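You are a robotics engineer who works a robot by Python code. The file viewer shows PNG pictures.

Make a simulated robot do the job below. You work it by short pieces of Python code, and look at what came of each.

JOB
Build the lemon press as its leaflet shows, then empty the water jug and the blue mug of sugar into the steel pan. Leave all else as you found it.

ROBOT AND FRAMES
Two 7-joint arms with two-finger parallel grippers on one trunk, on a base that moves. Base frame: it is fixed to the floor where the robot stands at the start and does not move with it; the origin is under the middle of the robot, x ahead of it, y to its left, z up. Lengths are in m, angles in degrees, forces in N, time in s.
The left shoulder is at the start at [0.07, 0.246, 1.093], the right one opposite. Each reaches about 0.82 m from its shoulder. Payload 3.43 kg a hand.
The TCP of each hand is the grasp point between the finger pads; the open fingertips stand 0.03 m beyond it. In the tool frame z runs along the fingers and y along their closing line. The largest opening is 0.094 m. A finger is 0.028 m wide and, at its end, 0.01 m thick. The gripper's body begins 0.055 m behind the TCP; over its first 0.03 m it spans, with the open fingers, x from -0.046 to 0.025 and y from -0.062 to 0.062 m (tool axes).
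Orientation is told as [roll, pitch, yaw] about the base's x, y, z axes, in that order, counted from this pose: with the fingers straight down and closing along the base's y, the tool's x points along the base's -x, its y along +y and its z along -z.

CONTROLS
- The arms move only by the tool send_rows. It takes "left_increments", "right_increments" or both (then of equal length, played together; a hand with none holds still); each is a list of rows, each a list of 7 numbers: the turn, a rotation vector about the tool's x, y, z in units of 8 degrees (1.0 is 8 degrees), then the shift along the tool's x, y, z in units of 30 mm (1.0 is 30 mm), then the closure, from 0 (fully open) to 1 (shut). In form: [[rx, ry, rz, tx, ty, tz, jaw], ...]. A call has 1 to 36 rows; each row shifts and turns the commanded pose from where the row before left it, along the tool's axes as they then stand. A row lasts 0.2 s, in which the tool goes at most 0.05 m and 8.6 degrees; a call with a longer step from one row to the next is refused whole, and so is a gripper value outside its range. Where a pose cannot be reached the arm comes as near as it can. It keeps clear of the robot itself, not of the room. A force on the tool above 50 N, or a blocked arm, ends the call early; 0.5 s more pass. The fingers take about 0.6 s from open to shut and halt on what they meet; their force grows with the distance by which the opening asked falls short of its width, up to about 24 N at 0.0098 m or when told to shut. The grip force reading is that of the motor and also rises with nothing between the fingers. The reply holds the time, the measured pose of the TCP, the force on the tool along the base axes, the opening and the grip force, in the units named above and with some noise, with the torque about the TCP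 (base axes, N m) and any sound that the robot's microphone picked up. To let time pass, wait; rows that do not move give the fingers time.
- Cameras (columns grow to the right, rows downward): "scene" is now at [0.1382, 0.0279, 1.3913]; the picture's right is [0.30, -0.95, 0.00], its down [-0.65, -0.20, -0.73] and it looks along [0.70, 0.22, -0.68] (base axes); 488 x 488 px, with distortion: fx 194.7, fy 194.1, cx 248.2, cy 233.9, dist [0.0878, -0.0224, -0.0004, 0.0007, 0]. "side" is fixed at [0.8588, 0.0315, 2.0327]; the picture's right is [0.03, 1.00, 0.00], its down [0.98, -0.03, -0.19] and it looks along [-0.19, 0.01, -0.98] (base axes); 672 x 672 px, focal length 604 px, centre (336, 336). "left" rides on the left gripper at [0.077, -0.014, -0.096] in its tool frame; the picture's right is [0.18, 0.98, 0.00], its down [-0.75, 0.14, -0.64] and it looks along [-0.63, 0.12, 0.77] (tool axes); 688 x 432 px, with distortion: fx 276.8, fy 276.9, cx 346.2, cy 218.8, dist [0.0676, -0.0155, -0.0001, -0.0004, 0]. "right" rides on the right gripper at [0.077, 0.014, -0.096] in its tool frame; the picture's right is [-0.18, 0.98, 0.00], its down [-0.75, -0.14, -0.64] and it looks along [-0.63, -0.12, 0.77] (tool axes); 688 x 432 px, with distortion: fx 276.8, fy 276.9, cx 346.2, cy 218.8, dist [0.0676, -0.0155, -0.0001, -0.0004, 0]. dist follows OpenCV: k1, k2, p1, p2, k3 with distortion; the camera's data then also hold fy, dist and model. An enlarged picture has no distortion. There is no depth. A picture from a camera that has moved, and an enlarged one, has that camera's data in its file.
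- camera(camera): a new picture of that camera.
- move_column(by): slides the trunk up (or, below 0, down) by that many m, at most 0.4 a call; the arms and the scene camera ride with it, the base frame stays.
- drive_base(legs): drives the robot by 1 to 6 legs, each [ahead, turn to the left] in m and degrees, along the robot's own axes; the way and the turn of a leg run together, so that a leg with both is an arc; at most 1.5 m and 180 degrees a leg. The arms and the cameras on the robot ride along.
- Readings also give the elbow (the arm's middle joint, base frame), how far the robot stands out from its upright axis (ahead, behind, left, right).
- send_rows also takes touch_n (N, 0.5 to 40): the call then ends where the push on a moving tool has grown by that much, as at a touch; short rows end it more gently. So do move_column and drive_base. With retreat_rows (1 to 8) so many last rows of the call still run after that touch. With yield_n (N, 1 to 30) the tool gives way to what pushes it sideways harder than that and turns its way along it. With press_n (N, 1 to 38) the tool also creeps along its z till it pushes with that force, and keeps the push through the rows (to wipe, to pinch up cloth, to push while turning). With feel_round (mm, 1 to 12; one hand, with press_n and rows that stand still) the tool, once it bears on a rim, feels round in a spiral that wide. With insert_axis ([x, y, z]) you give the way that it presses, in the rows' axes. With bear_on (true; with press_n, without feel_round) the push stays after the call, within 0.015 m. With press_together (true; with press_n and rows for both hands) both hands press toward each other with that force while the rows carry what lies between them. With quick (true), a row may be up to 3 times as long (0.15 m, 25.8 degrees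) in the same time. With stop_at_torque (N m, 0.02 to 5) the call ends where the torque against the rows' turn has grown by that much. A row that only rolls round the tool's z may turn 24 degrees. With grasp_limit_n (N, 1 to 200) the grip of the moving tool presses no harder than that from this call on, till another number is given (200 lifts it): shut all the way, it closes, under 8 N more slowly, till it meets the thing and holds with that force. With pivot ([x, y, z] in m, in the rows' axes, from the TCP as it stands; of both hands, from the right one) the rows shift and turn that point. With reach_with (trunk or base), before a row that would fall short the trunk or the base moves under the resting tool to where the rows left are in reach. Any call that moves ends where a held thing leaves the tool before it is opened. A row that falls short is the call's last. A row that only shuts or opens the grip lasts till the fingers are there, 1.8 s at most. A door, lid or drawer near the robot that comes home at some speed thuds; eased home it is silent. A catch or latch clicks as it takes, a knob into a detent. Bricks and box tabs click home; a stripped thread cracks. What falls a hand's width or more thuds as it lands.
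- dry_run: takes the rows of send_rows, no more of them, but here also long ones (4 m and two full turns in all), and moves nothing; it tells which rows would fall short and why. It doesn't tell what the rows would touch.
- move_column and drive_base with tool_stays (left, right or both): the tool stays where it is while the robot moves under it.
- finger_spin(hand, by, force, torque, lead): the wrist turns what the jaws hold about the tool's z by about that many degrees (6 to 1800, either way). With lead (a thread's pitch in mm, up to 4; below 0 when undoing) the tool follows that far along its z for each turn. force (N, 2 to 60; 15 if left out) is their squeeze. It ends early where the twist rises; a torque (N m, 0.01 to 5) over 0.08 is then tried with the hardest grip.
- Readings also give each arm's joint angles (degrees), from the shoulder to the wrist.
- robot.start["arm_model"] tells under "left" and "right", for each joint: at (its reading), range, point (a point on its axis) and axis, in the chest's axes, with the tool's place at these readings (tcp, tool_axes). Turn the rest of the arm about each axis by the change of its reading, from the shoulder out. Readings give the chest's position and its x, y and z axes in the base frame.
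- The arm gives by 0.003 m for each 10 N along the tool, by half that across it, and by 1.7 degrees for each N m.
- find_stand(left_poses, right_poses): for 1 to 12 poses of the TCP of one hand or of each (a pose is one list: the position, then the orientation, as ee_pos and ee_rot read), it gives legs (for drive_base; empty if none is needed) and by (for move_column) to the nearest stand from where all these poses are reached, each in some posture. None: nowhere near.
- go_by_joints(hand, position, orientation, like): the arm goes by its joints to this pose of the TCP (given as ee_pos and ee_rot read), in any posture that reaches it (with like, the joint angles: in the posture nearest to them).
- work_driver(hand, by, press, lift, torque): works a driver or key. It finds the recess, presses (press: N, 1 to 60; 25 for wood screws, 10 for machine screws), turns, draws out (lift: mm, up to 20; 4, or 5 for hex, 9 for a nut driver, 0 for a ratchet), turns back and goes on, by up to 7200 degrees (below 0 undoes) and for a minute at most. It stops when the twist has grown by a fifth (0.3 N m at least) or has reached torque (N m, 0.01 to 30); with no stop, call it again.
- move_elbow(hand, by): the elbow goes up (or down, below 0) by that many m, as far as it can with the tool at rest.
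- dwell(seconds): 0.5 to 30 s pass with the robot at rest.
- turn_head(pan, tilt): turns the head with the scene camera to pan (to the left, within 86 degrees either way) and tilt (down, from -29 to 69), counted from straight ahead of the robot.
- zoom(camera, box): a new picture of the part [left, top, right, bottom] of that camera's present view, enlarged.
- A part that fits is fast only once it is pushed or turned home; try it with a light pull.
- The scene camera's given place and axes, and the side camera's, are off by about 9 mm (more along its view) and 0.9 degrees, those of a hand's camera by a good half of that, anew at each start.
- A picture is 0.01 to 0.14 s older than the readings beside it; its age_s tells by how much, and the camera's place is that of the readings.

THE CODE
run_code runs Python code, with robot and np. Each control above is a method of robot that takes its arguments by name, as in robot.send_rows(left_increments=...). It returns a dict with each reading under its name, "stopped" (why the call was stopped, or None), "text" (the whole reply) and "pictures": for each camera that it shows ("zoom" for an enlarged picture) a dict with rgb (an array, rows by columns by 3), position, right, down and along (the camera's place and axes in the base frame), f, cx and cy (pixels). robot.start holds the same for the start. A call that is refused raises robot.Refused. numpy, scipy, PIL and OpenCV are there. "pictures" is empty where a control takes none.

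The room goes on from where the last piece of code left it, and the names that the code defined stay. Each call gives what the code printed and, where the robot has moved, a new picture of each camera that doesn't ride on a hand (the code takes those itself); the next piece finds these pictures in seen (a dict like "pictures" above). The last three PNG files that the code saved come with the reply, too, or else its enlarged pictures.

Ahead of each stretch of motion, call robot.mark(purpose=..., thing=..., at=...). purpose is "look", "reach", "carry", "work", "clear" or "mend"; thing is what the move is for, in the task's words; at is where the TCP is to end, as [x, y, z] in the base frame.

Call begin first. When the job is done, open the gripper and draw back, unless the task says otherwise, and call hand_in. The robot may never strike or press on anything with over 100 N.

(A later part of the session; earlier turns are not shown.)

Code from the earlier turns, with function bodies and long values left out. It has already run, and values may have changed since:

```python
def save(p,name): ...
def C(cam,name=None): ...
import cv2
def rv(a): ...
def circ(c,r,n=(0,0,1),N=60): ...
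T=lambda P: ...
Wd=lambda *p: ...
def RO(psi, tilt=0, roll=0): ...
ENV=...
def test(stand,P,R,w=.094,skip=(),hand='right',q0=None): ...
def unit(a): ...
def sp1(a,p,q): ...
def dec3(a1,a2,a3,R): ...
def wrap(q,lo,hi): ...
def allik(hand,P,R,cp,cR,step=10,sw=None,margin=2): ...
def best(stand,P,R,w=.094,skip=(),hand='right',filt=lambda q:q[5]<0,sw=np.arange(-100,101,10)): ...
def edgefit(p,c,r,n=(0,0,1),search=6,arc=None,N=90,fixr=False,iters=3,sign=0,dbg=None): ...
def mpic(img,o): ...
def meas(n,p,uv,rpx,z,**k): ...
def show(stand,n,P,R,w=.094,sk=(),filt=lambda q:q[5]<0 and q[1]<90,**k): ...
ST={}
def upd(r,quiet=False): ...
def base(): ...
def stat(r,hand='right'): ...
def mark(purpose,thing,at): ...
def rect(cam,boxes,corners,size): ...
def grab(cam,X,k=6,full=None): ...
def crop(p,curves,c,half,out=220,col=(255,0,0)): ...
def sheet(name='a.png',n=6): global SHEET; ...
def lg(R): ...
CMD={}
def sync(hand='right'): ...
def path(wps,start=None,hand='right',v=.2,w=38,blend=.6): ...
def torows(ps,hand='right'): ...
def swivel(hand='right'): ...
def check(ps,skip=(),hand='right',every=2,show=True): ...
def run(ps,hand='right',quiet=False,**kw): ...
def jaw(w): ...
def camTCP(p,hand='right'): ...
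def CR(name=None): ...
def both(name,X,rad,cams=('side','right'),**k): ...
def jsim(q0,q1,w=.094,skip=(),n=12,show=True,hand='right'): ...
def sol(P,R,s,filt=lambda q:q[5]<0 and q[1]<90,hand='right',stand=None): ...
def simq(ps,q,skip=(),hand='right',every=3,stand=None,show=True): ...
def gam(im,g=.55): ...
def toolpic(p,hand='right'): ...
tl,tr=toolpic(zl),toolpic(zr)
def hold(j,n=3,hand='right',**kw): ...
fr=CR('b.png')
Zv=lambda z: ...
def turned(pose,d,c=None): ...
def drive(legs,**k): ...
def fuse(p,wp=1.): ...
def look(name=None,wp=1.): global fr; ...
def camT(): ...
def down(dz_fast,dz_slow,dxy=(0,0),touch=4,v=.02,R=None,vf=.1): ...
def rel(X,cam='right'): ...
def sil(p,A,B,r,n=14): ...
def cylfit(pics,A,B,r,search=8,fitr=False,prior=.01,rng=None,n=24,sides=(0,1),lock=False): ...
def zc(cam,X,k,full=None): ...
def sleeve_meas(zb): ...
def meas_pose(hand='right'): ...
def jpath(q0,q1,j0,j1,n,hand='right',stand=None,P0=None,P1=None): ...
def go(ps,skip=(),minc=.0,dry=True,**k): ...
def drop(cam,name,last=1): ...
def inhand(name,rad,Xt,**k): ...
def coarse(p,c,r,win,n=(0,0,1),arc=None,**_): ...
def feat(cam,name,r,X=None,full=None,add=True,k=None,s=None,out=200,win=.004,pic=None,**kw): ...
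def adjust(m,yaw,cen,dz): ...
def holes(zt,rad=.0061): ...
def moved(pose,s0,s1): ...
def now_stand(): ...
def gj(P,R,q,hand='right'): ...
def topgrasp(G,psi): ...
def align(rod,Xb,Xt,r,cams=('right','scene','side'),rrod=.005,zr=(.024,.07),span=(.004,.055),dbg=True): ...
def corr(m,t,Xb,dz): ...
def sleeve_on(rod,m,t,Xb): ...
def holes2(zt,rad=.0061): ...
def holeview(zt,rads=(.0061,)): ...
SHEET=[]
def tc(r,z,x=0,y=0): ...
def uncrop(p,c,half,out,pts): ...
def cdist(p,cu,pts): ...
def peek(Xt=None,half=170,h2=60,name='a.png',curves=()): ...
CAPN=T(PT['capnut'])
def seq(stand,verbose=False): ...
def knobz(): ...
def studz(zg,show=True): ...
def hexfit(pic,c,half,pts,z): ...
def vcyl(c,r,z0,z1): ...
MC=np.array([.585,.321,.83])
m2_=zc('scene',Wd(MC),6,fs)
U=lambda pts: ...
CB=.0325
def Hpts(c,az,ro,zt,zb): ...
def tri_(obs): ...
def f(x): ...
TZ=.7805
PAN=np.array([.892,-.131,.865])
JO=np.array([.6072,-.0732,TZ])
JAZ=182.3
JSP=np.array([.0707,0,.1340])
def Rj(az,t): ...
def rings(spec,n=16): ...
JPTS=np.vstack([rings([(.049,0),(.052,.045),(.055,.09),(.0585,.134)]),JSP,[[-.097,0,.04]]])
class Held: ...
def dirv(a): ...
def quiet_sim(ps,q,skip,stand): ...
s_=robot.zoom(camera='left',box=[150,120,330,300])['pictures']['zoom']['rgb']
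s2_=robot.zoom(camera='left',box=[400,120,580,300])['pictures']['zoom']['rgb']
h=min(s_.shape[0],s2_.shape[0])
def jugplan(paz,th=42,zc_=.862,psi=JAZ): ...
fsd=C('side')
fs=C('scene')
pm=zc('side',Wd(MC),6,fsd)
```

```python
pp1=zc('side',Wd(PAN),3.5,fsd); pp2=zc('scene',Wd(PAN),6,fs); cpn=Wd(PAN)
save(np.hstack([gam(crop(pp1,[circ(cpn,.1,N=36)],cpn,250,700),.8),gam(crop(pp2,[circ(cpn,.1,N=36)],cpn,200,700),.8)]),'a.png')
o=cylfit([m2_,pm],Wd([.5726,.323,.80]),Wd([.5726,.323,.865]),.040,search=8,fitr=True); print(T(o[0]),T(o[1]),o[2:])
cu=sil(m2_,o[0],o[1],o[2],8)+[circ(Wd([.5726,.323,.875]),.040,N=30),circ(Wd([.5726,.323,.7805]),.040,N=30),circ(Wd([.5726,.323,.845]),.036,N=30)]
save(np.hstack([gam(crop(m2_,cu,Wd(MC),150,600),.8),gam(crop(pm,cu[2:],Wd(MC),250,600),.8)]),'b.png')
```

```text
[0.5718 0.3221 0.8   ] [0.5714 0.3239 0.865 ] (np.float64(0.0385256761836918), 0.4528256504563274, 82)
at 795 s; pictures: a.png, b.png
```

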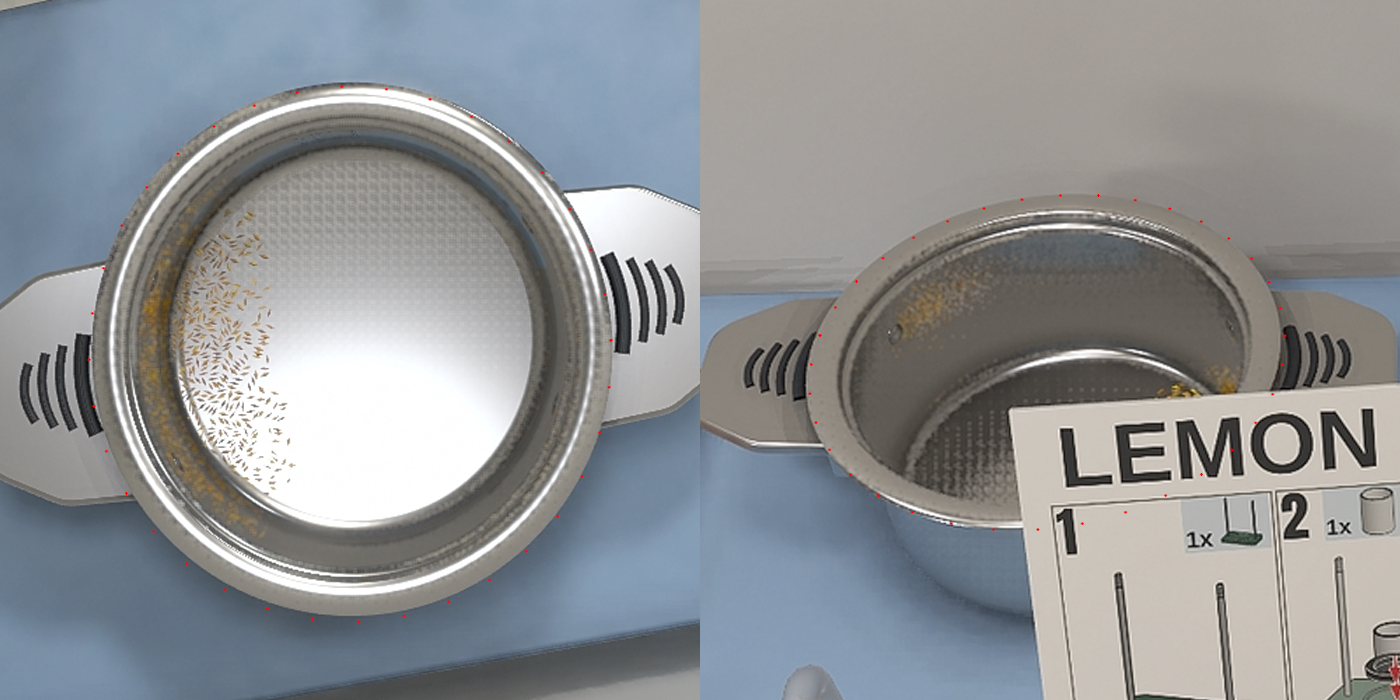

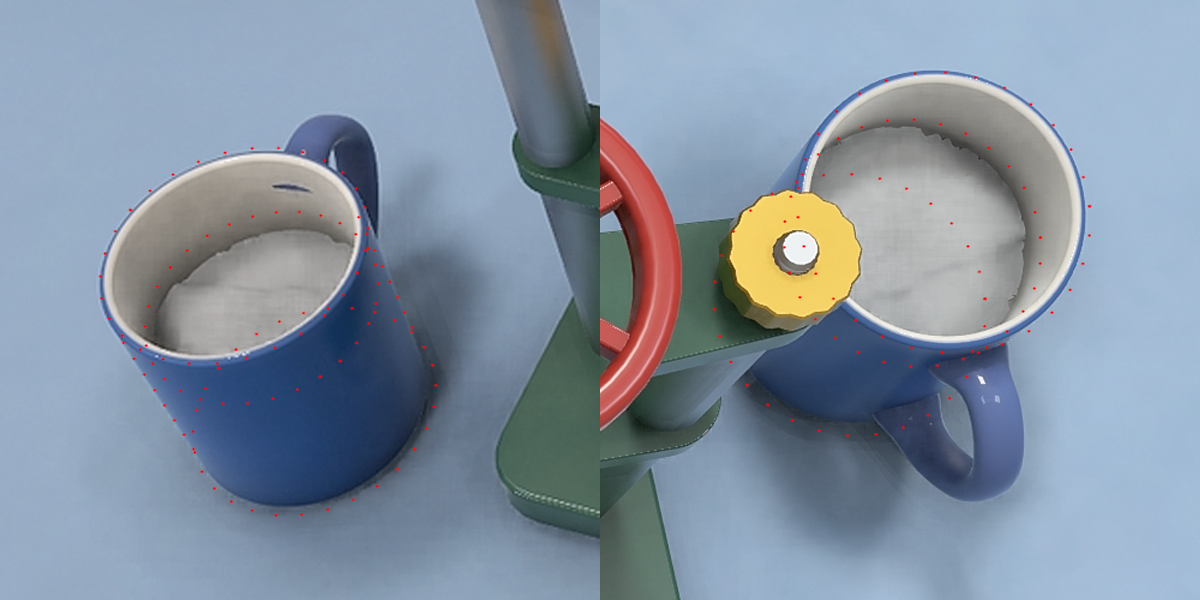

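```python
PAN=np.array([.8905,-.131,.865]); MO=np.array([.572,.3228,TZ]); MH=.0935; MR=.0385
ENV['jug']=vcyl(JO,.06,TZ,.915); ENV['jugH']=vcyl(JO+[.085,.003,0],.02,TZ,.912)
ENV['mug']=vcyl(MO,.039,TZ,.875)
def mugplan(ga,pa,sg,tilt=80,gz=.838,zc_=1.17):
    "ga: azimuth of the fingers at the grasp; pa: at the pan; sg=+1 pours to the gripper's left"
    R0=Rj(ga+90*sg,0); Rt=RO(ga,tilt); G=np.array([MO[0],MO[1],gz])
    pts=np.vstack([rings([(MR,0),(MR,.045),(MR,MH)]),(R0.T@np.array([[.075,.006,.05],[.07,.006,.075],[.06,.005,.02]]).T).T])
    H=Held(MO,R0,G,Rt,pts,np.array([MR-.003,0,MH])); paz=pa+90*sg; d=dirv(paz)
    Lp=lambda back,z:np.r_[(PAN-d*back)[:2],z]
    w=[(G+Zv(.03),Rt,None,.06),(G+[0,.01,.2],Rt,None),(np.array([.62,.31,zc_-.02]),Rt,None),(np.array([.80,.10,zc_]),RO((ga+pa)/2,tilt),None),(*H.bylip(Lp(.02,1.06),Rj(paz,0)),None)]
    pour=[(*H.bylip(Lp(b,z),Rj(paz,t)),None) for t,b,z in [(20,.02,1.02),(45,.02,.97),(65,.02,.935),(90,.02,.91),(115,.015,.91),(140,.01,.915)]]
    return H,G,Rt,w,pour
for stand in [(.134,-.2,75,1.204),(.134,-.13,60,1.204),(.134,-.16,70,1.204)]:
    print(stand)
    for ga in (20,45):
      for pa,sg in [(-25,1),(-25,-1),(-10,1),(-10,-1)]:
        H,G,Rt,w,pour=mugplan(ga,pa,sg); A_=G-Rt[:,2]*.08+Zv(.02)
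        rs=best(stand,A_,Rt,.094,('mug',),filt=lambda q:q[1]<90,sw=[-30,-15,0,15,30,45])
        for c_,s_,qs in rs:
            if s_ not in (0,30): continue
            ps=path([(G,None,None)],start=(A_,Rt,0.)); q,t0=quiet_sim(ps,qs,('mug',),stand)
            ps=path(w+pour,start=(G,Rt,.18)); q2_,t1=quiet_sim(ps,q,('mug',),stand)
            if 'maxerr 0.000' in t1: print('  ',ga,pa,sg,s_,t0[6:32],q.round().astype(int),'|',t1[6:],q2_.round().astype(int),H.clear(ps,('mug','table')))
```

```text
(-0.019, 'jugH', 'wrist', 39) rows 47 maxerr 0.000 maxdq 8 [ 106   28  -29   98  -80  -90 -114] (0.025, 'pan', 34)
   45 -25 1 0 (0.021, 'table', 'hand', 5 [ 93  -8   0  81  16  83 149] | (-0.019, 'jugH', 'wrist', 39) rows 47 maxerr 0.000 maxdq 8 [ 97  15 -37  98  66  74  22] (0.025, 'pan', 34)
   45 -25 1 30 (0.021, 'table', 'hand', 5 [  91    8   17   81 -127  -93    8] | (-0.019, 'jugH', 'wrist', 39) rows 47 maxerr 0.000 maxdq 7 [ 120   53  -18   98  -90 -119 -111] (0.025, 'pan', 34)
   45 -25 1 30 (0.021, 'table', 'hand', 5 [ 89  13  23  81  -9  95 127] | (-0.019, 'jugH', 'wrist', 39) rows 47 maxerr 0.000 maxdq 11 [106  28 -29  98  47  91  13] (0.025, 'pan', 34)
   45 -25 -1 0 (0.021, 'table', 'hand', 5 [  93  -10   -2   81 -115  -82   17] | (-0.024, 'jugH', 'wrist', 43) rows 45 maxerr 0.000 maxdq 14 [ 124   56  -22  103 -106 -119  171] (0.025, 'pan', 32)
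   45 -25 -1 30 (0.021, 'table', 'hand', 5 [  91    8   17   81 -127  -93    8] | (-0.024, 'jugH', 'wrist', 43) rows 45 maxerr 0.000 maxdq 10 [ 152   78  -32  103 -122 -132  159] (0.025, 'pan', 32)
   45 -10 1 0 (0.021, 'table', 'hand', 5 [  93  -10   -2   81 -115  -82   17] | (-0.041, 'leaf', 'wrist', 27) rows 47 maxerr 0.000 maxdq 7 [104  26 -33 105 -96 -90 -98] (0.025, 'pan', 34)
   45 -10 1 0 (0.021, 'table', 'hand', 5 [ 93  -8   0  81  16  83 149] | (-0.041, 'leaf', 'wrist', 27) rows 47 maxerr 0.000 maxdq 7 [ 94  13 -40 105  47  75  41] (0.025, 'pan', 34)
   45 -10 1 30 (0.021, 'table', 'hand', 5 [  91    8   17   81 -127  -93    8] | (-0.041, 'leaf', 'wrist', 27) rows 47 maxerr 0.000 maxdq 9 [ 116   44  -27  105 -103 -109 -102] (0.025, 'pan', 34)
   45 -10 1 30 (0.021, 'table', 'hand', 5 [ 89  13  23  81  -9  95 127] | (-0.041, 'leaf', 'wrist', 27) rows 47 maxerr 0.000 maxdq 17 [100  21 -35 105  37  85  33] (0.025, 'pan', 34)
   45 -10 -1 0 (0.021, 'table', 'hand', 5 [  93  -10   -2   81 -115  -82   17] | (-0.031, 'leaf', 'fore', 43) rows 45 maxerr 0.000 maxdq 8 [ 154   72  -43  108 -138 -122  163] (0.025, 'pan', 32)
   45 -10 -1 30 (0.021, 'table', 'hand', 5 [  91    8   17   81 -127  -93    8] | (-0.039, 'leaf', 'fore', 43) rows 45 maxerr 0.000 maxdq 9 [ 169   76  -54  108 -143 -122  158] (0.025, 'pan', 32)
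(0.134, -0.13, 60, 1.204)
   20 -25 1 30 (0.021, 'table', 'hand', 5 [  85  -13   20   64  -97 -101    2] | (-0.019, 'jugH', 'wrist', 39) rows 47 maxerr 0.000 maxdq 7 [ 112   38   -9   96  -91 -116 -112] (0.025, 'pan', 34)
   20 -25 1 30 (0.021, 'table', 'hand', 5 [ 84 -12  23  64  17 103 117] | (-0.019, 'jugH', 'wrist', 39) rows 47 maxerr 0.000 maxdq 7 [105  18 -23  96  42  93  10] (0.025, 'pan', 34)
   20 -25 -1 30 (0.021, 'table', 'hand', 5 [  85  -13   20   64  -97 -101    2] | (-0.032, 'leaf', 'fore', 44) rows 45 maxerr 0.000 maxdq 9 [ 112   77   17  101 -134 -131  148] (0.025, 'pan', 32)
   20 -10 1 30 (0.021, 'table', 'hand', 5 [  85  -13   20   64  -97 -101    2] | (-0.041, 'leaf', 'wrist', 27) rows 47 maxerr 0.000 maxdq 7 [ 115   40  -16  104 -108 -115 -105] (0.025, 'pan', 34)
   20 -10 1 30 (0.021, 'table', 'hand', 5 [ 84 -12  23  64  17 103 117] | (-0.041, 'leaf', 'wrist', 27) rows 47 maxerr 0.000 maxdq 7 [106  19 -26 104  23  96  22] (0.025, 'pan', 34)
   20 -10 -1 30 (0.021, 'table', 'hand', 5 [  85  -13   20   64  -97 -101    2] | (-0.049, 'leaf', 'fore', 41) rows 45 maxerr 0.000 maxdq 9 [ 147   82  -20  106 -160 -115  141] (0.025, 'pan', 32)
   45 -25 1 30 (0.021, 'table', 'hand', 5 [  91   -6   17   82 -128  -93    8] | (-0.019, 'jugH', 'wrist', 39) rows 47 maxerr 0.000 maxdq 7 [ 110   30  -15   96  -87 -107 -113] (0.025, 'pan', 34)
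   45 -25 1 30 (0.021, 'table', 'hand', 5 [ 89   0  23  82 -11  96 126] | (-0.019, 'jugH', 'wrist', 39) rows 47 maxerr 0.000 maxdq 7 [107  22 -20  96  36  98   7] (0.025, 'pan', 34)
   45 -25 -1 30 (0.021, 'table', 'hand', 5 [  91   -6   17   82 -128  -93    8] | (-0.024, 'jugH', 'wrist', 43) rows 45 maxerr 0.000 maxdq 9 [ 118   66    3  101 -123 -129  158] (0.025, 'pan', 32)
   45 -10 1 30 (0.021, 'table', 'hand', 5 [  91   -6   17   82 -128  -93    8] | (-0.041, 'leaf', 'wrist', 27) rows 47 maxerr 0.000 maxdq 7 [ 111   30  -20  104 -104 -107 -102] (0.025, 'pan', 34)
   45 -10 1 30 (0.021, 'table', 'hand', 5 [ 89   0  23  82 -11  96 126] | (-0.041, 'leaf', 'wrist', 27) rows 47 maxerr 0.000 maxdq 8 [105  17 -27 104  25  94  24] (0.025, 'pan', 34)
   45 -10 -1 30 (0.021, 'table', 'hand', 5 [  91   -6   17   82 -128  -93    8] | (-0.049, 'leaf', 'fore', 41) rows 45 maxerr 0.000 maxdq 9 [ 146   82  -20  106 -160 -116  141] (0.025, 'pan', 32)
(0.134, -0.16, 70, 1.204)
   20 -25 1 30 (0.021, 'table', 'hand', 5 [  87   -3   21   68  -96 -104    5] | (-0.019, 'jugH', 'wrist', 39) rows 47 maxerr 0.000 maxdq 7 [ 122   57  -13   99  -95 -126 -110] (0.025, 'pan', 34)
   20 -25 1 30 (0.021, 'table', 'hand', 5 [ 86  -2  23  68  17 105 119] | (-0.019, 'jugH', 'wrist', 39) rows 47 maxerr 0.000 maxdq 7 [109  31 -25  99  36  98  10] (0.025, 'pan', 34)
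   20 -25 -1 30 (0.021, 'table', 'hand', 5 [  87   -3   21   68  -96 -104    5] | (-0.024, 'jugH', 'wrist', 43) rows 45 maxerr 0.000 maxdq 11 [ 156   81  -32  104 -129 -132  155] (0.025, 'pan', 32)
   20 -10 1 30 (0.021, 'table', 'hand', 5 [  87   -3   21   68  -96 -104    5] | (-0.041, 'leaf', 'wrist', 27) rows 47 maxerr 0.000 maxdq 9 [ 117   44  -25  106 -106 -112 -101] (0.025, 'pan', 34)
   20 -10 1 30 (0.021, 'table', 'hand', 5 [ 86  -2  23  68  17 105 119] | (-0.041, 'leaf', 'wrist', 27) rows 47 maxerr 0.000 maxdq 11 [104  24 -32 106  27  92  29] (0.025, 'pan', 34)
   20 -10 -1 30 (0.021, 'table', 'hand', 5 [  87   -3   21   68  -96 -104    5] | (-0.041, 'leaf', 'fore', 42) rows 45 maxerr 0.000 maxdq 10 [ 169   77  -53  108 -149 -120  155] (0.025, 'pan', 32)
   45 -25 1 0 (0.021, 'table', 'hand', 5 [  95  -14   -1   85 -115  -85   20] | (-0.019, 'jugH', 'wrist', 39) rows 47 maxerr 0.000 maxdq 8 [ 104   23  -29   99  -81  -88 -112] (0.025, 'pan', 34)
   45 -25 1 0 (0.021, 'table', 'hand', 5 [ 95 -13   0  85  14  86 150] | (-0.019, 'jugH', 'wrist', 39) rows 47 maxerr 0.000 maxdq 8 [ 96  11 -38  99  64  73  25] (0.025, 'pan', 34)
   45 -25 1 30 (0.021, 'table', 'hand', 5 [  92    4   16   85 -127  -96   11] | (-0.019, 'jugH', 'wrist', 39) rows 47 maxerr 0.000 maxdq 7 [ 117   48  -17   99  -91 -116 -110] (0.025, 'pan', 34)
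   45 -25 1 30 (0.021, 'table', 'hand', 5 [ 90  10  22  85 -12  99 127] | (-0.019, 'jugH', 'wrist', 39) rows 47 maxerr 0.000 maxdq 11 [105  24 -29  99  46  89  16] (0.025, 'pan', 34)
   45 -25 -1 0 (0.021, 'table', 'hand', 5 [  95  -14   -1   85 -115  -85   20] | (-0.024, 'jugH', 'wrist', 43) rows 45 maxerr 0.000 maxdq 16 [ 124   56  -20  104 -109 -121  171] (0.025, 'pan', 32)
   45 -25 -1 30 (0.021, 'table', 'hand', 5 [  92    4   16   85 -127  -96   11] | (-0.024, 'jugH', 'wrist', 43) rows 45 maxerr 0.000 maxdq 9 [ 150   79  -28  104 -127 -131  156] (0.025, 'pan', 32)
   45 -10 1 0 (0.021, 'table', 'hand', 5 [  95  -14   -1   85 -115  -85   20] | (-0.041, 'leaf', 'wrist', 27) rows 47 maxerr 0.000 maxdq 7 [102  22 -33 106 -97 -90 -96] (0.025, 'pan', 34)
   45 -10 1 0 (0.021, 'table', 'hand', 5 [ 95 -13   0  85  14  86 150] | (-0.041, 'leaf', 'wrist', 27) rows 47 maxerr 0.000 maxdq 7 [ 93  10 -40 106  45  75  44] (0.025, 'pan', 34)
   45 -10 1 30 (0.021, 'table', 'hand', 5 [  92    4   16   85 -127  -96   11] | (-0.041, 'leaf', 'wrist', 27) rows 47 maxerr 0.000 maxdq 10 [ 114   39  -26  106 -104 -108  -99] (0.025, 'pan', 34)
   45 -10 1 30 (0.021, 'table', 'hand', 5 [ 90  10  22  85 -12  99 127] | (-0.041, 'leaf', 'wrist', 27) rows 47 maxerr 0.000 maxdq 18 [ 99  17 -36 106  35  85  36] (0.025, 'pan', 34)
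   45 -10 -1 0 (0.021, 'table', 'hand', 5 [  95  -14   -1   85 -115  -85   20] | (-0.035, 'leaf', 'fore', 44) rows 45 maxerr 0.000 maxdq 8 [ 154   73  -42  108 -144 -121  160] (0.025, 'pan', 32)
   45 -10 -1 30 (0.021, 'table', 'hand', 5 [  92    4   16   85 -127  -96   11] | (-0.041, 'leaf', 'fore', 42) rows 45 maxerr 0.000 maxdq 9 [ 167   76  -52  108 -149 -120  155] (0.025, 'pan', 32)
at 795 s; pictures: none, as the robot has not moved
```

```python
def jugplan(paz=90,th=42,zc_=.862,H=None):
    R0=Rj(JAZ,0); Cx=JO+R0@[-.0935,0,0]; Cx[2]=zc_; Rt=RO(JAZ,th); G=Cx+Rt[:,2]*.014
    if H is None: H=Held(JO,R0,G,Rt,JPTS,JSP)
    d=dirv(paz); Lp=lambda back,z:np.r_[(PAN-d*back)[:2],z]
    w=[(*H.tool(JO+Zv(.02),R0),None,.05),(*H.tool(JO+[.03,.01,.11],R0),None,.12),(*H.tool(np.array([.77,-.075,.90]),Rj(160,0)),None,.12),(*H.tool(np.array([.86,-.16,.90]),Rj(118,0)),None,.12),(*H.bylip(Lp(.045,1.035),Rj(paz,5)),None,.12)]
    pour=[(*H.bylip(Lp(b,z),Rj(paz,t)),None) for t,b,z in [(25,.042,1.005),(48,.04,.96),(60,.035,.935),(72,.03,.91),(85,.025,.895),(100,.02,.892),(110,.02,.895)]]
    return H,G,Rt,w,pour
def mugplan(ga=45,pa=-38,tilt=84,gz=.843,zc_=1.18,H=None):
    R0=Rj(ga+90,0); Rt=RO(ga,tilt); G=np.array([MO[0],MO[1],gz])+Rt[:,2]*.004
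    pts=np.vstack([rings([(MR,0),(MR,.045),(MR,MH)]),(R0.T@np.array([[.075,.006,.05],[.07,.006,.075],[.06,.005,.02]]).T).T])
    if H is None: H=Held(MO,R0,G,Rt,pts,np.array([MR-.003,0,MH]))
    def pose(roll,dip,back,z):
        Rt_=RO(pa,90-dip)@rv([0,0,-np.radians(roll)]); R=Rt_@H.Rg.T; m=R[:,2]
        lo=unit(-Zv(1)+m*m[2]) if roll>0 else dirv(pa+90); d=unit([m[0],m[1],0]) if roll>0 else dirv(pa+90)
        O=np.r_[(PAN-d*back)[:2],z]-m*MH-lo*(MR-.003); return (*H.tool(O,R),None)
    w=[(G+Zv(.03),Rt,None,.06),(G+[0,.01,.2],Rt,None),(np.array([.62,.31,zc_-.02]),Rt,None),(np.array([.80,.10,zc_]),RO((ga+pa)/2-10,tilt),None),(np.array([.86,-.11,1.10]),RO(pa,tilt),None),pose(0,90-tilt,.015,1.05)]
    pour=[pose(*x) for x in [(20,7,.02,1.01),(45,9,.02,.97),(65,11,.02,.94),(90,12,.02,.918),(115,12,.015,.915),(140,12,.01,.918)]]
    return H,G,Rt,w,pour
s0=now_stand(); P0=CMD['right'][0].copy(); SPX=np.array([.617,.1448,1.094])
psA=path([(P0+Zv(.03),RO(150),None,.1),((CAPN[0]+.008,CAPN[1]+.004,1.04),None,None),((.79,-.50,1.125),None,None),((.73,-.30,1.15),None,None)],v=.22)
qA,t=quiet_sim(psA,ST['right_joint angles'],('table',),s0); print(t,qA.round())
def allseq(stand):
    pose=moved(psA[-1],s0,stand); q=qA; print(stand,pose[0].round(3))
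    def leg(n,w,sk_,H=None,hs=(),**k):
        nonlocal pose,q
        ps=path(w,start=pose,**k); q,t=quiet_sim(ps,q,sk_,stand); pose=ps[-1]; print('  ',n,t[6:],q.round().astype(int),H.clear(ps,hs) if H else '')
    leg('cap',[((SPX[0],SPX[1],1.15),RO(190),None),((SPX[0],SPX[1],1.116),None,None)],('table','spindle','wheel'))
    H,G,Rt,w,pour=jugplan()
    leg('toJ',[((SPX[0],SPX[1],1.15),None,.6),((.70,0.,1.13),RO(185,20),None),(G+Zv(.12),Rt,None),(G,None,None)],('table','spindle','wheel','jug','jugH'))
    leg('pourJ',w+pour,('table','jug','jugH'),H,('table','jug','jugH'))
    leg('backJ',(pour[::-1]+w[::-1])[1:]+[(G,Rt,None)],('table','jug','jugH'))
    H,G2,Rt2,w,pour=mugplan(); A_=G2-Rt2[:,2]*.085+Zv(.015)
    leg('toM',[(G+Zv(.15),Rt,.6),((.62,.0,1.17),RO(140,40),None),((.53,.2,1.16),RO(80,55),0.),(A_+Zv(.1),RO(50,80),None),(A_,Rt2,None),(G2,None,None)],('mug','jug','jugH'))
    leg('pourM',w+pour,('mug',),H,('mug','table'))
    print('   final tilt',np.degrees(np.arccos(H.body(*pose[:2])[1][2,2])))
for ph in (70,78,86): allseq((.134,-.311,ph,1.204))
```

```text
worst (0.03, 'leaf', 'fore', 0) rows 18 maxerr 0.000 maxdq 7 [161.  -8. -29. 105.  38. -74.  58.]
(0.134, -0.311, 70, 1.204) [ 0.654 -0.018  1.15 ]
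   cap (0.058, 'bar', 'hand', 8) rows 9 maxerr 0.000 maxdq 7 [139  -8 -18  74  42 -81  67] 
   toJ (0.023, 'pan', 'hand', 15) rows 16 maxerr 0.000 maxdq 7 [108  36 -13  70  48 -89  42] 
   pourJ (0.024, 'pan', 'hand', 0) rows 39 maxerr 0.000 maxdq 10 [  91   19  -66   34   53 -130  157] (0.018, 'pan', 28)
   backJ (0.023, 'pan', 'hand', 42) rows 43 maxerr 0.000 maxdq 10 [110  42  -5  70  36 -87  47] 
   toM (0.003, 'wheel', 'fore', 24) rows 31 maxerr 0.196 maxdq 72 [ 56 -14 -99   4 139  51 119] 
   pourM (-0.002, 'leaf', 'fore', 35) rows 47 maxerr 0.147 maxdq 8 [ 65  25 -72   3 150 101 -60] (0.028, 'pan', 34)
   final tilt 136.34147556014412
(0.134, -0.311, 78, 1.204) [0.608 0.051 1.15 ]
   cap (0.058, 'bar', 'hand', 6) rows 7 maxerr 0.000 maxdq 6 [144  -3 -25  84  40 -76  62] 
   toJ (0.023, 'pan', 'hand', 15) rows 16 maxerr 0.000 maxdq 7 [116  48 -19  76  41 -85  39] 
   pourJ (0.024, 'pan', 'hand', 0) rows 39 maxerr 0.000 maxdq 9 [  90   21  -75   48   52 -116  143] (0.018, 'pan', 28)
   backJ (0.023, 'pan', 'hand', 42) rows 43 maxerr 0.000 maxdq 11 [120  56 -11  76  27 -83  47] 
   toM (0.008, 'table', 'fore', 27) rows 31 maxerr 0.193 maxdq 91 [  44  -22 -121   37  163   34  130] 
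   pourM (0.015, 'bar', 'hand', 7) rows 47 maxerr 0.115 maxdq 33 [ 96   3 -49  88 120  46  -9] (0.028, 'pan', 34)
   final tilt 136.34147556014412
(0.134, -0.311, 86, 1.204) [0.553 0.114 1.15 ]
   cap (0.058, 'bar', 'hand', 5) rows 6 maxerr 0.000 maxdq 4 [149   1 -33  92  38 -73  58] 
   toJ (0.023, 'pan', 'hand', 15) rows 16 maxerr 0.000 maxdq 6 [131  61 -30  79  31 -82  40] 
   pourJ (0.024, 'pan', 'hand', 0) rows 39 maxerr 0.000 maxdq 9 [  87   28  -79   55   54 -109  135] (0.018, 'pan', 28)
   backJ (0.023, 'pan', 'hand', 42) rows 43 maxerr 0.000 maxdq 9 [138  66 -29  79  22 -82  45] 
   toM (0.012, 'table', 'fore', 28) rows 31 maxerr 0.187 maxdq 103 [  38  -22 -120   53  163   26  139] 
   pourM (0.015, 'bar', 'hand', 7) rows 47 maxerr 0.109 maxdq 59 [104  19 -45  93 100  49   2] (0.028, 'pan', 34)
   final tilt 136.34147556014412
at 795 s; pictures: none, as the robot has not moved
```

```python
s1=(s0[0],s0[1],84,s0[3])
pre=moved((np.array([SPX[0],SPX[1],1.14]),RO(192),1.),s1,s0); print(pre[0])
mark('carry','black cap',(SPX[0],SPX[1],1.116))
psA=path([(P0+Zv(.03),RO(150),None,.1),((CAPN[0]+.008,CAPN[1]+.004,1.04),None,None),((.815,-.52,1.125),None,None),(pre[0],pre[1],None)],v=.22)
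r=go(psA,skip=('table',),quiet=True)
r=drive([[0,84-s0[2]]]); print(now_stand(),CMD['right'][0])
p,p2=peek((0,0,.035),half=260,h2=100)
```

```text
[ 0.7978 -0.2996  1.14  ]
worst (0.03, 'leaf', 'fore', 0) rows 18 maxerr 0.000 maxdq 7
t 801.7 stop: None | P [0.6177 0.1468 1.1395] zax [-0.001 -0.002 -1.   ] psi 192.0 F [ 0.1  0.3 -0.7] w 0.021 g 23.9 q [150   1 -30  88  37 -78  60] base [ 0.133 -0.311  1.205] 84.0
(np.float64(0.13334414453859061), np.float64(-0.31061310197297126), 83.95, np.float64(1.2046)) [0.6177 0.1468 1.1395]
cam-cmd [-0.2 -0.2  0.5] [ 0.07  0.28 -0.02] meas-cmd [0. 0. 0.] [0. 0. 0.]
camTCP [0.6175 0.1466 1.14  ]
at 802 s; pictures: scene, side, a.png
```

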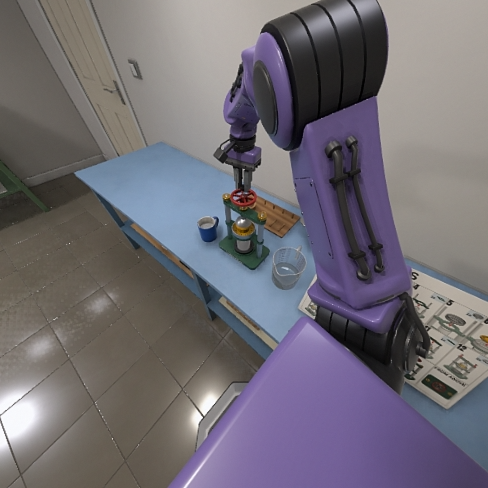

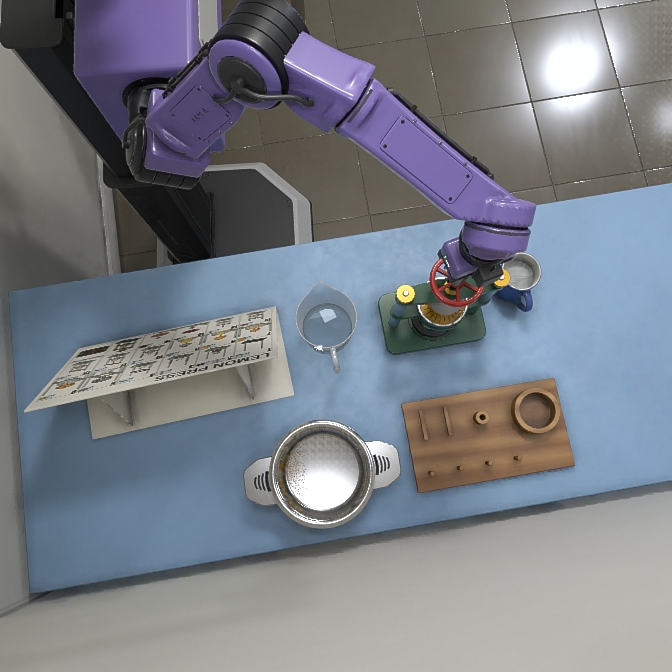

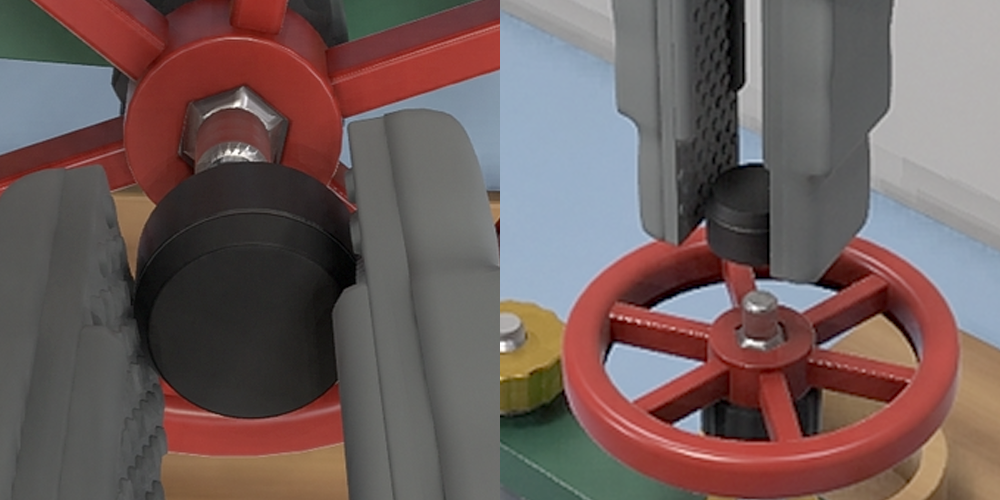

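```python
Pq,Rq=camTCP(fr); SHEET.clear()
Xcap,_=inhand('captop',.0094,(0,0,.0206),win=.003,out=350); capb=Pq+Rq@np.array([Xcap[0],Xcap[1],CB]); print(Xcap,capb)
ch,_=feat('right','hub',.0119,X=Wd([.617,.1448,1.083]),full=fr,add=False,win=.003,out=350,arc=[(80,300)],fixr=True)
ph_=zc('right',Wd([.617,.1448,1.088]),6,fr); cs_=Wd([.617,.1448,1.088])
o=cylfit([ph_],Wd([.617,.1448,1.086]),Wd([.617,.1448,1.092]),.004,search=12,lock=True,prior=.003); print('stud hand',T(o[0]),o[3:])
pb=zc('scene',Wd([.617,.1448,1.10]),6,C('scene'))
save(np.hstack([gam(crop(ph_,[],cs_,110,700),.7),gam(crop(pb,[circ(Wd(capb),.011,N=24),circ(Wd(capb+Zv(.009)),.011,N=24),circ(Wd([.617,.1448,1.0935]),.004,N=12)],Wd([.617,.1448,1.10]),45,700),.55)]),'a.png'); sheet('b.png')
```

```text
right captop [0.6178 0.1467 1.1194] d [0.5 0.1] D 18.8 e 0.31
[-0.0005 -0.      0.0206] [0.6177 0.1466 1.1075]
right hub [0.6167 0.1449 1.083 ] d [-0.3  0.1] D 23.8 e 0.75
stud hand [0.6134 0.145  1.086 ] (0.42800561728681835, 29)
at 802 s; pictures: a.png, b.png
```

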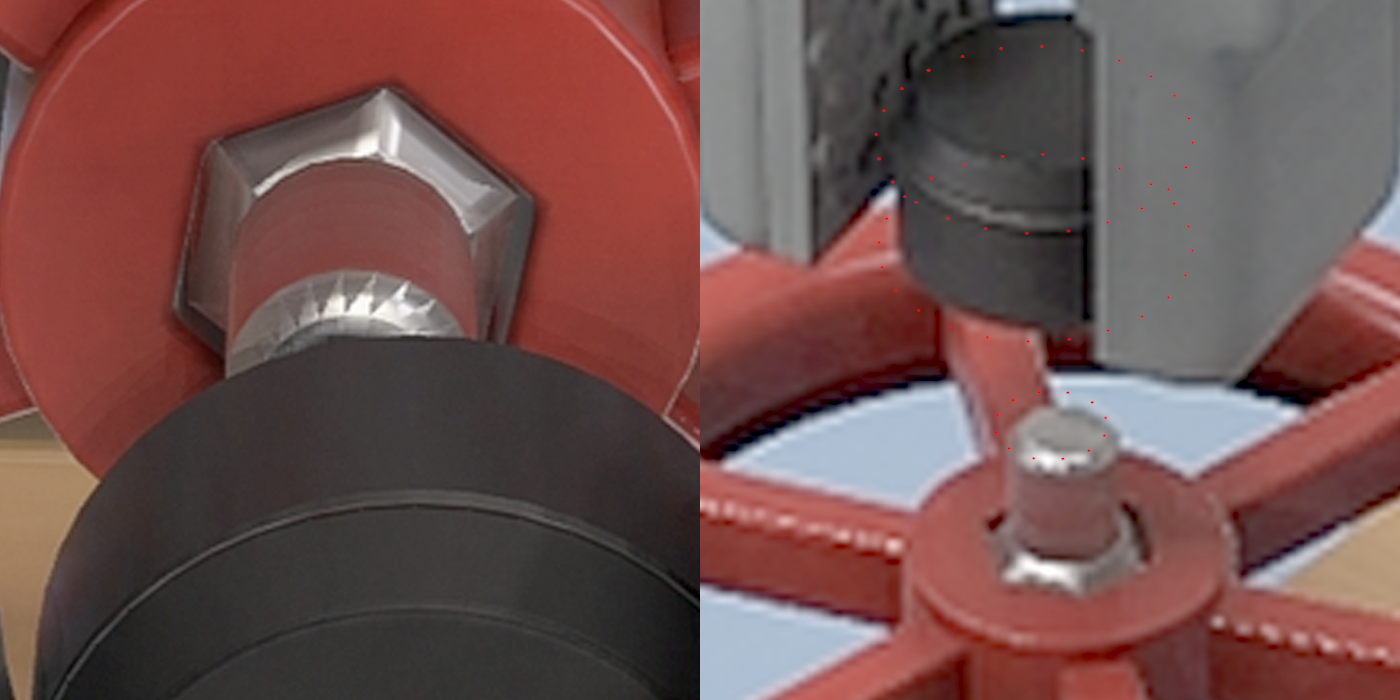

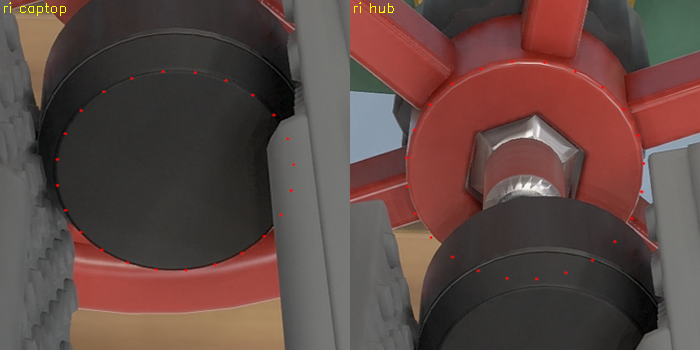

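```python
x=hexfit(ph_,cs_,110,[(188,306),(217,141),(386,93),(525,198)],1.0825)
dh=x[:2]-capb[:2]; print('hand: stud-cap',dh*1000)
n1=unit(np.cross([0,0,1],capb-T(ph_['position'])))[:2]; n2=unit(np.cross([0,0,1],capb-T(pb['position'])))[:2]
l2=(np.array([.617,.1448])-capb[:2])@n2+(.0014-.0008)
print(n1,n2,dh@n1*1000,dh@n2*1000,l2*1000)
A=np.array([n1/.0002,[-n1[1]/.0005,n1[0]/.0005],n2/.0004]); b=np.array([dh@n1/.0002,dh@[-n1[1],n1[0]]/.0005,l2/.0004]); dd=np.linalg.lstsq(A,b,rcond=None)[0]; print(dd*1000)
```

```text
centre [0.6163 0.1449] Rc 5.83 AF 10.10 corner az 50.5 res 0.00014
hand: stud-cap [-1.3896 -1.7242]
[-0.0471  0.9989] [-0.6506  0.7594] -1.6567582130982945 -0.40531633888865976 -0.32754922613084636
[-1.4327 -1.7174]
at 802 s; pictures: none, as the robot has not moved
```

```python
Pc=CMD['right'][0]+np.array([-.0013,-.0016,0])
r=run(path([(Pc-Zv(.008),None,None),(Pc-Zv(.027),None,None,.01)],v=.02,blend=0),touch_n=4)
p,p2=peek((0,0,.03),half=220,h2=60)
print('cap bottom',CMD['right'][0][2]-CB)
```

```text
t 804.8 stop: stopped in row 12 (right hand): the force on the tool changed by as much as was asked; the commanded pose now lies on the row's line, as far along as the tool got | P [0.6156 0.1433 1.1173] zax [-0.003 -0.002 -1.   ] psi 191.8 F [-0.2  1.   0.3] w 0.021 g 23.9 q [148   1 -30  90  36 -74  58] base [ 0.134 -0.311  1.205] 84.0
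    {"right joints allow a turn about the tool's z of": [120.0, -290.0], 'stopped in row 12 (right hand)': "the force on the tool changed by as much as was asked; the commanded pose now lies on the row's line, as far along as the tool got"}
    err mm [-0.7 -1.9  4.6] deg 0.20 swivel -14
    resynced
cam-cmd [0.8 0.7 0.8] [0.07 0.07 0.21] meas-cmd [0. 0. 0.] [0. 0. 0.]
camTCP [0.6164 0.1439 1.1181]
cap bottom 1.0850534911507626
at 805 s; pictures: scene, side, a.png
```

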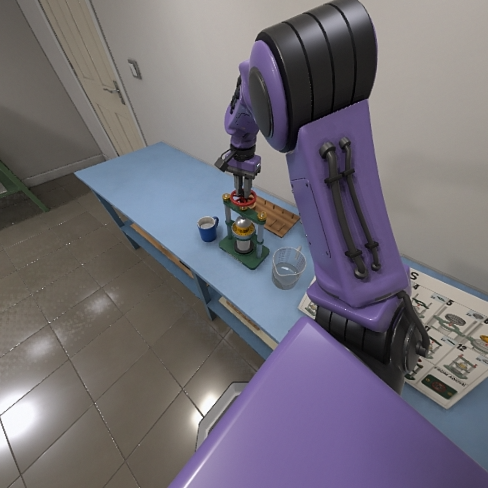

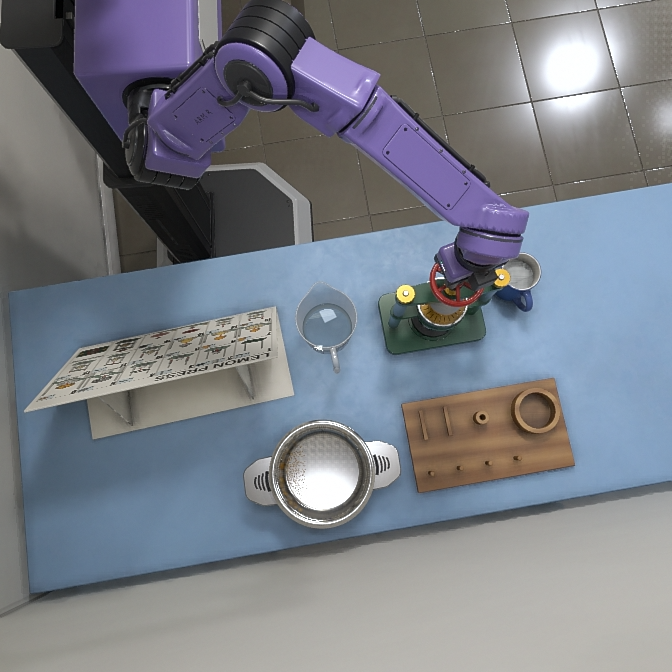

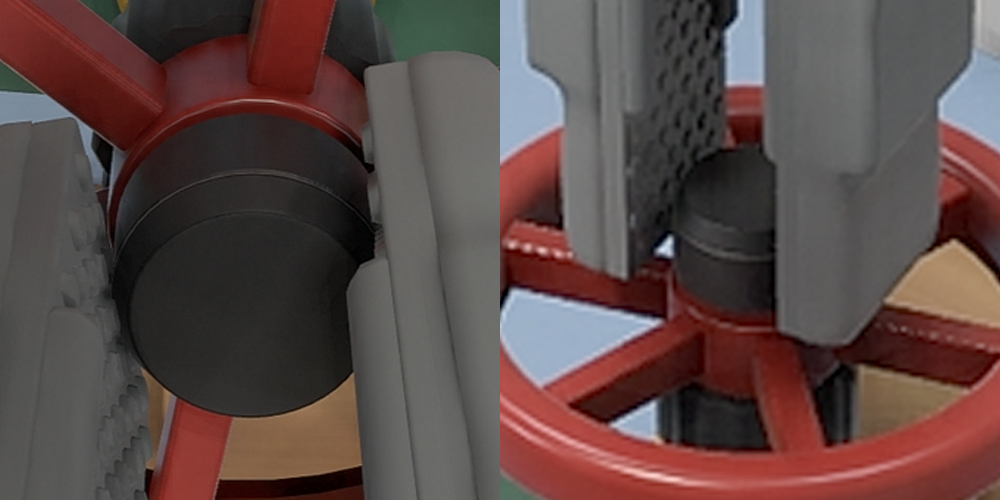

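```python
z0=CMD['right'][0][2]
mark('work','black cap',(SPX[0],SPX[1],1.115))
r=hold(1,6,press_n=20)
print(r['text'][-700:])
p,p2=peek((0,0,.03),half=220,h2=60); SHEET.clear()
print(inhand('captop',.0094,(0,0,.0206),win=.003,out=350)); print(z0-CMD['right'][0][2])
```

```text
t 806.1 stop: None | P [0.616  0.1443 1.1141] zax [ 0.002  0.006 -1.   ] psi 192.1 F [ 2.7  1.6 18.7] w 0.0205 g 24.2 q [148   2 -30  90  36 -72  58] base [ 0.133 -0.313  1.205] 84.0
    {'right_mean force': [1.43, 0.67, 12.69], "right joints allow a turn about the tool's z of": [130.0, -290.0], 'heard': 'snap'}
    err mm [ 0.1  0.8 -3.5] deg 0.60 swivel -14
    resynced
7]
right_ee_pos: [0.5931, 0.2246, 1.1138]
right_ee_rot: [0.3, -0.2, 19.6]
right_force: [2.5, 1.9, 18.7]
right_mean force: [1.43, 0.67, 12.69]
right_wrist_torque: [0.02, -0.09, 0.0]
right_width: 0.0205
right_grip_force: 24.2
right_joint angles: [148.1, 1.5, -29.5, 90.1, 36.1, -72.4, 58.0]
right_elbow: [0.4333, -0.0393, 1.4347]
right joints allow a turn about the tool's z of: [130.0, -290.0]
trunk travel left (down, up): [-0.785, 0.055]
robot x, y, heading: [0.176, -0.2863, 91.5]
stands out: [0.557, 0.272, 0.623, 0.488]
chest position: [0.1729, -0.293, 1.2049]
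chest axes: [[-0.0243, 0.9997, 0.0018], [-0.9997, -0.0243, -0.0014], [-0.0013, -0.0018, 1.0]]
head pan, tilt: [-45.0, 48.0]
heard: snap
cam-cmd [ 1.5 -0.3  1.6] [-0.02 -0.06 -0.06] meas-cmd [0. 0. 0.] [0. 0. 0.]
camTCP [0.6175 0.1441 1.1157]
right captop [0.6186 0.1443 1.0951] d [1.  0.1] D 18.9 e 0.48
(array([-0.001 , -0.0001,  0.0206]), np.float64(0.00946363903294951))
0.0029249395151080826
at 806 s; pictures: scene, side, a.png
```

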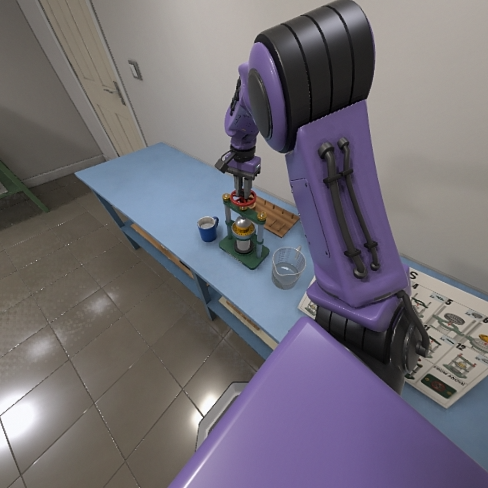

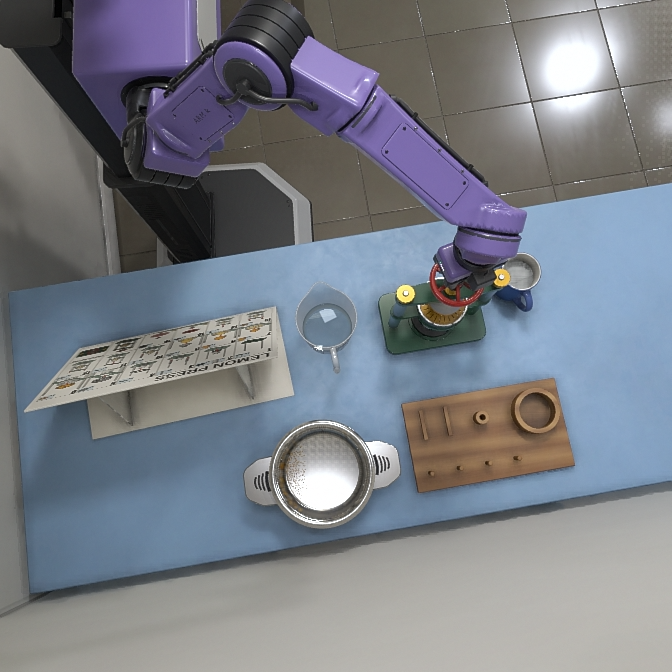

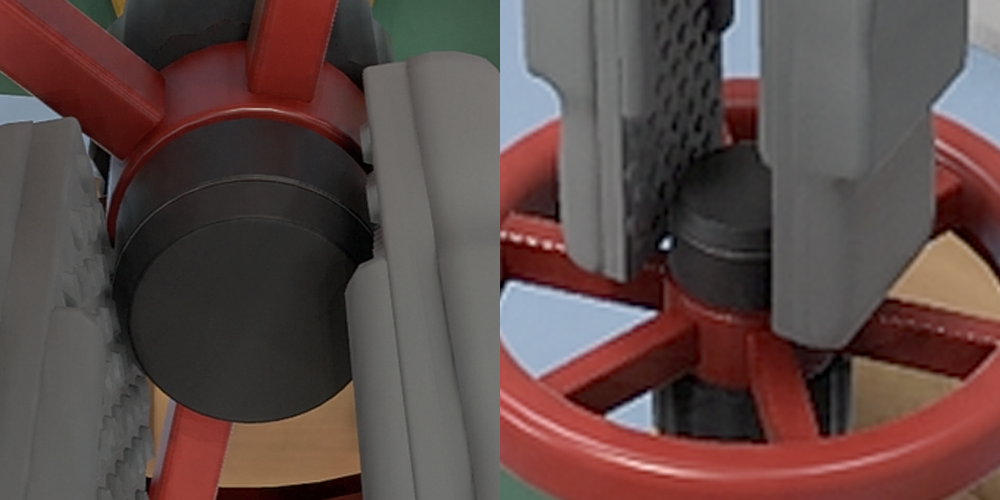

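```python
r=robot.camera(camera='right'); print({k:v for k,v in r.items() if 'force' in k or 'ee_pos' in k})
save(np.zeros((4,4,3),np.uint8),'n.png')
```

```text
{}
at 806 s; pictures: none, as the robot has not moved
```

```python
r=upd(robot.dwell(seconds=.5),True); Fz=ST['right_mean force'][2]; print(ST['right_mean force'],meas_pose()[0]); sync(); CMD['right'][2]=1.
z0=CMD['right'][0][2]; Pc=CMD['right'][0].copy()
dz=max(Fz,0)*.0003+.003
r=run(path([(Pc+Zv(dz),None,None)],v=.006,blend=0),touch_n=max(Fz,0)+5)
print('rose',(meas_pose()[0][2]-z0)*1000)
r=upd(robot.dwell(seconds=.5),True); print(ST['right_mean force'],meas_pose()[0])
p,p2=peek((0,0,.03),half=220,h2=60)
```

```text
[2.5, 1.42, 19.37] [0.616  0.1443 1.1141]
t 808.6 stop: None | P [0.6162 0.1445 1.1141] zax [ 0.001  0.002 -1.   ] psi 192.0 F [0.6 0.  2.2] w 0.0205 g 24.2 q [148   2 -29  90  36 -73  58] base [ 0.134 -0.311  1.206] 84.0
    {"right joints allow a turn about the tool's z of": [120.0, -290.0]}
    err mm [ 0.2  0.2 -8.8] deg 0.25 swivel -14
    resynced
rose 0.0
[0.44, 0.41, 2.23] [0.6162 0.1445 1.1141]
cam-cmd [0.9 1.4 0.3] [0.03 0.19 0.06] meas-cmd [0. 0. 0.] [0. 0. 0.]
camTCP [0.6171 0.1459 1.1144]
at 809 s; pictures: scene, side, a.png
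```

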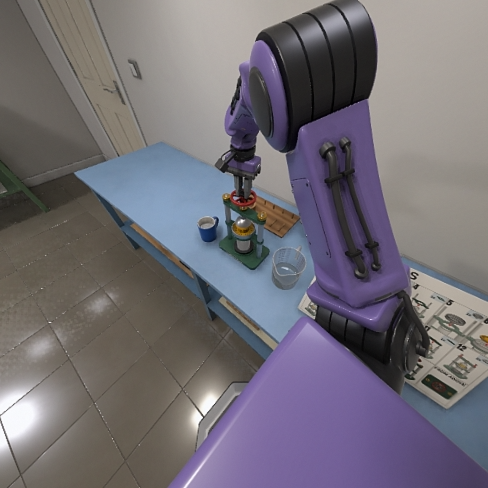

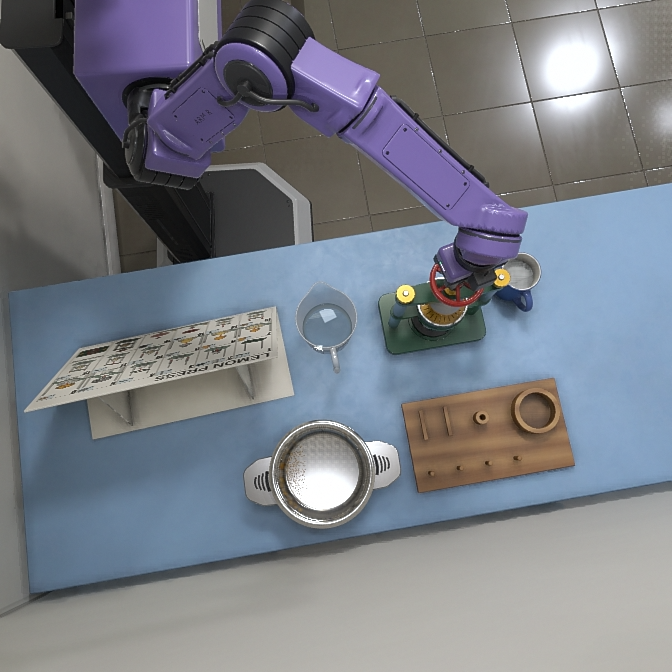

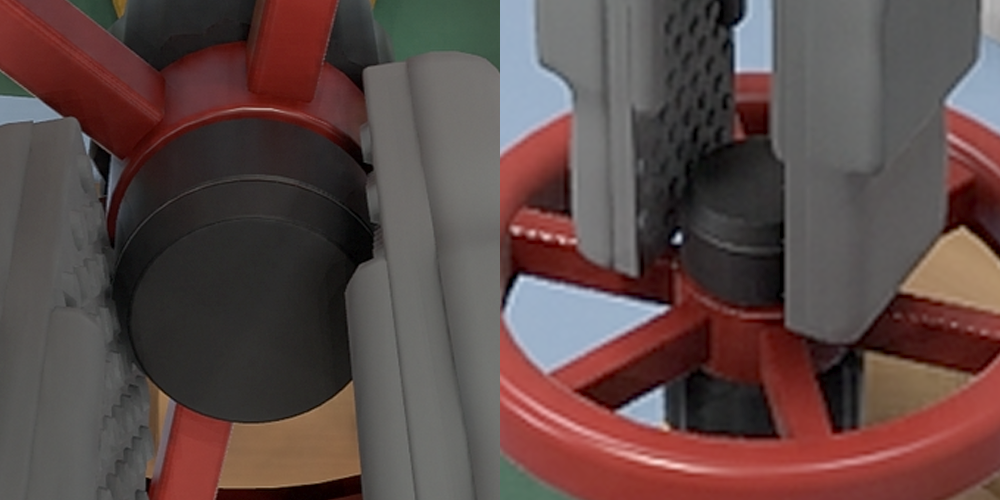

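```python
Pc=CMD['right'][0].copy()
r=run(path([(Pc+Zv(.003),None,None)],v=.006,blend=0)+[(Pc+Zv(.003),CMD['right'][1],1.)]*2,touch_n=8)
print('rose',(meas_pose()[0][2]-z0)*1000,ST['right_mean force'])
p,p2=peek((0,0,.03),half=220,h2=60)
```

```text
t 810.2 stop: None | P [0.6163 0.1446 1.1141] zax [-0.005  0.001 -1.   ] psi 192.0 F [ 0.4 -1.2 -5.2] w 0.0205 g 24.0 q [148   2 -29  90  36 -73  58] base [ 0.133 -0.31   1.205] 84.0
    {'right_mean force': [-0.8, -0.87, -3.99], "right joints allow a turn about the tool's z of": [120.0, -290.0]}
    err mm [-0.2 -0.4 -3.1] deg 0.35 swivel -14
rose 0.0 [-0.8, -0.87, -3.99]
cam-cmd [ 0.8  1.  -2.8] [-0.09  0.25  0.05] meas-cmd [-0.2 -0.4 -3.1] [-0.09  0.33  0.08]
camTCP [0.6173 0.146  1.1144]
at 810 s; pictures: scene, side, a.png
```

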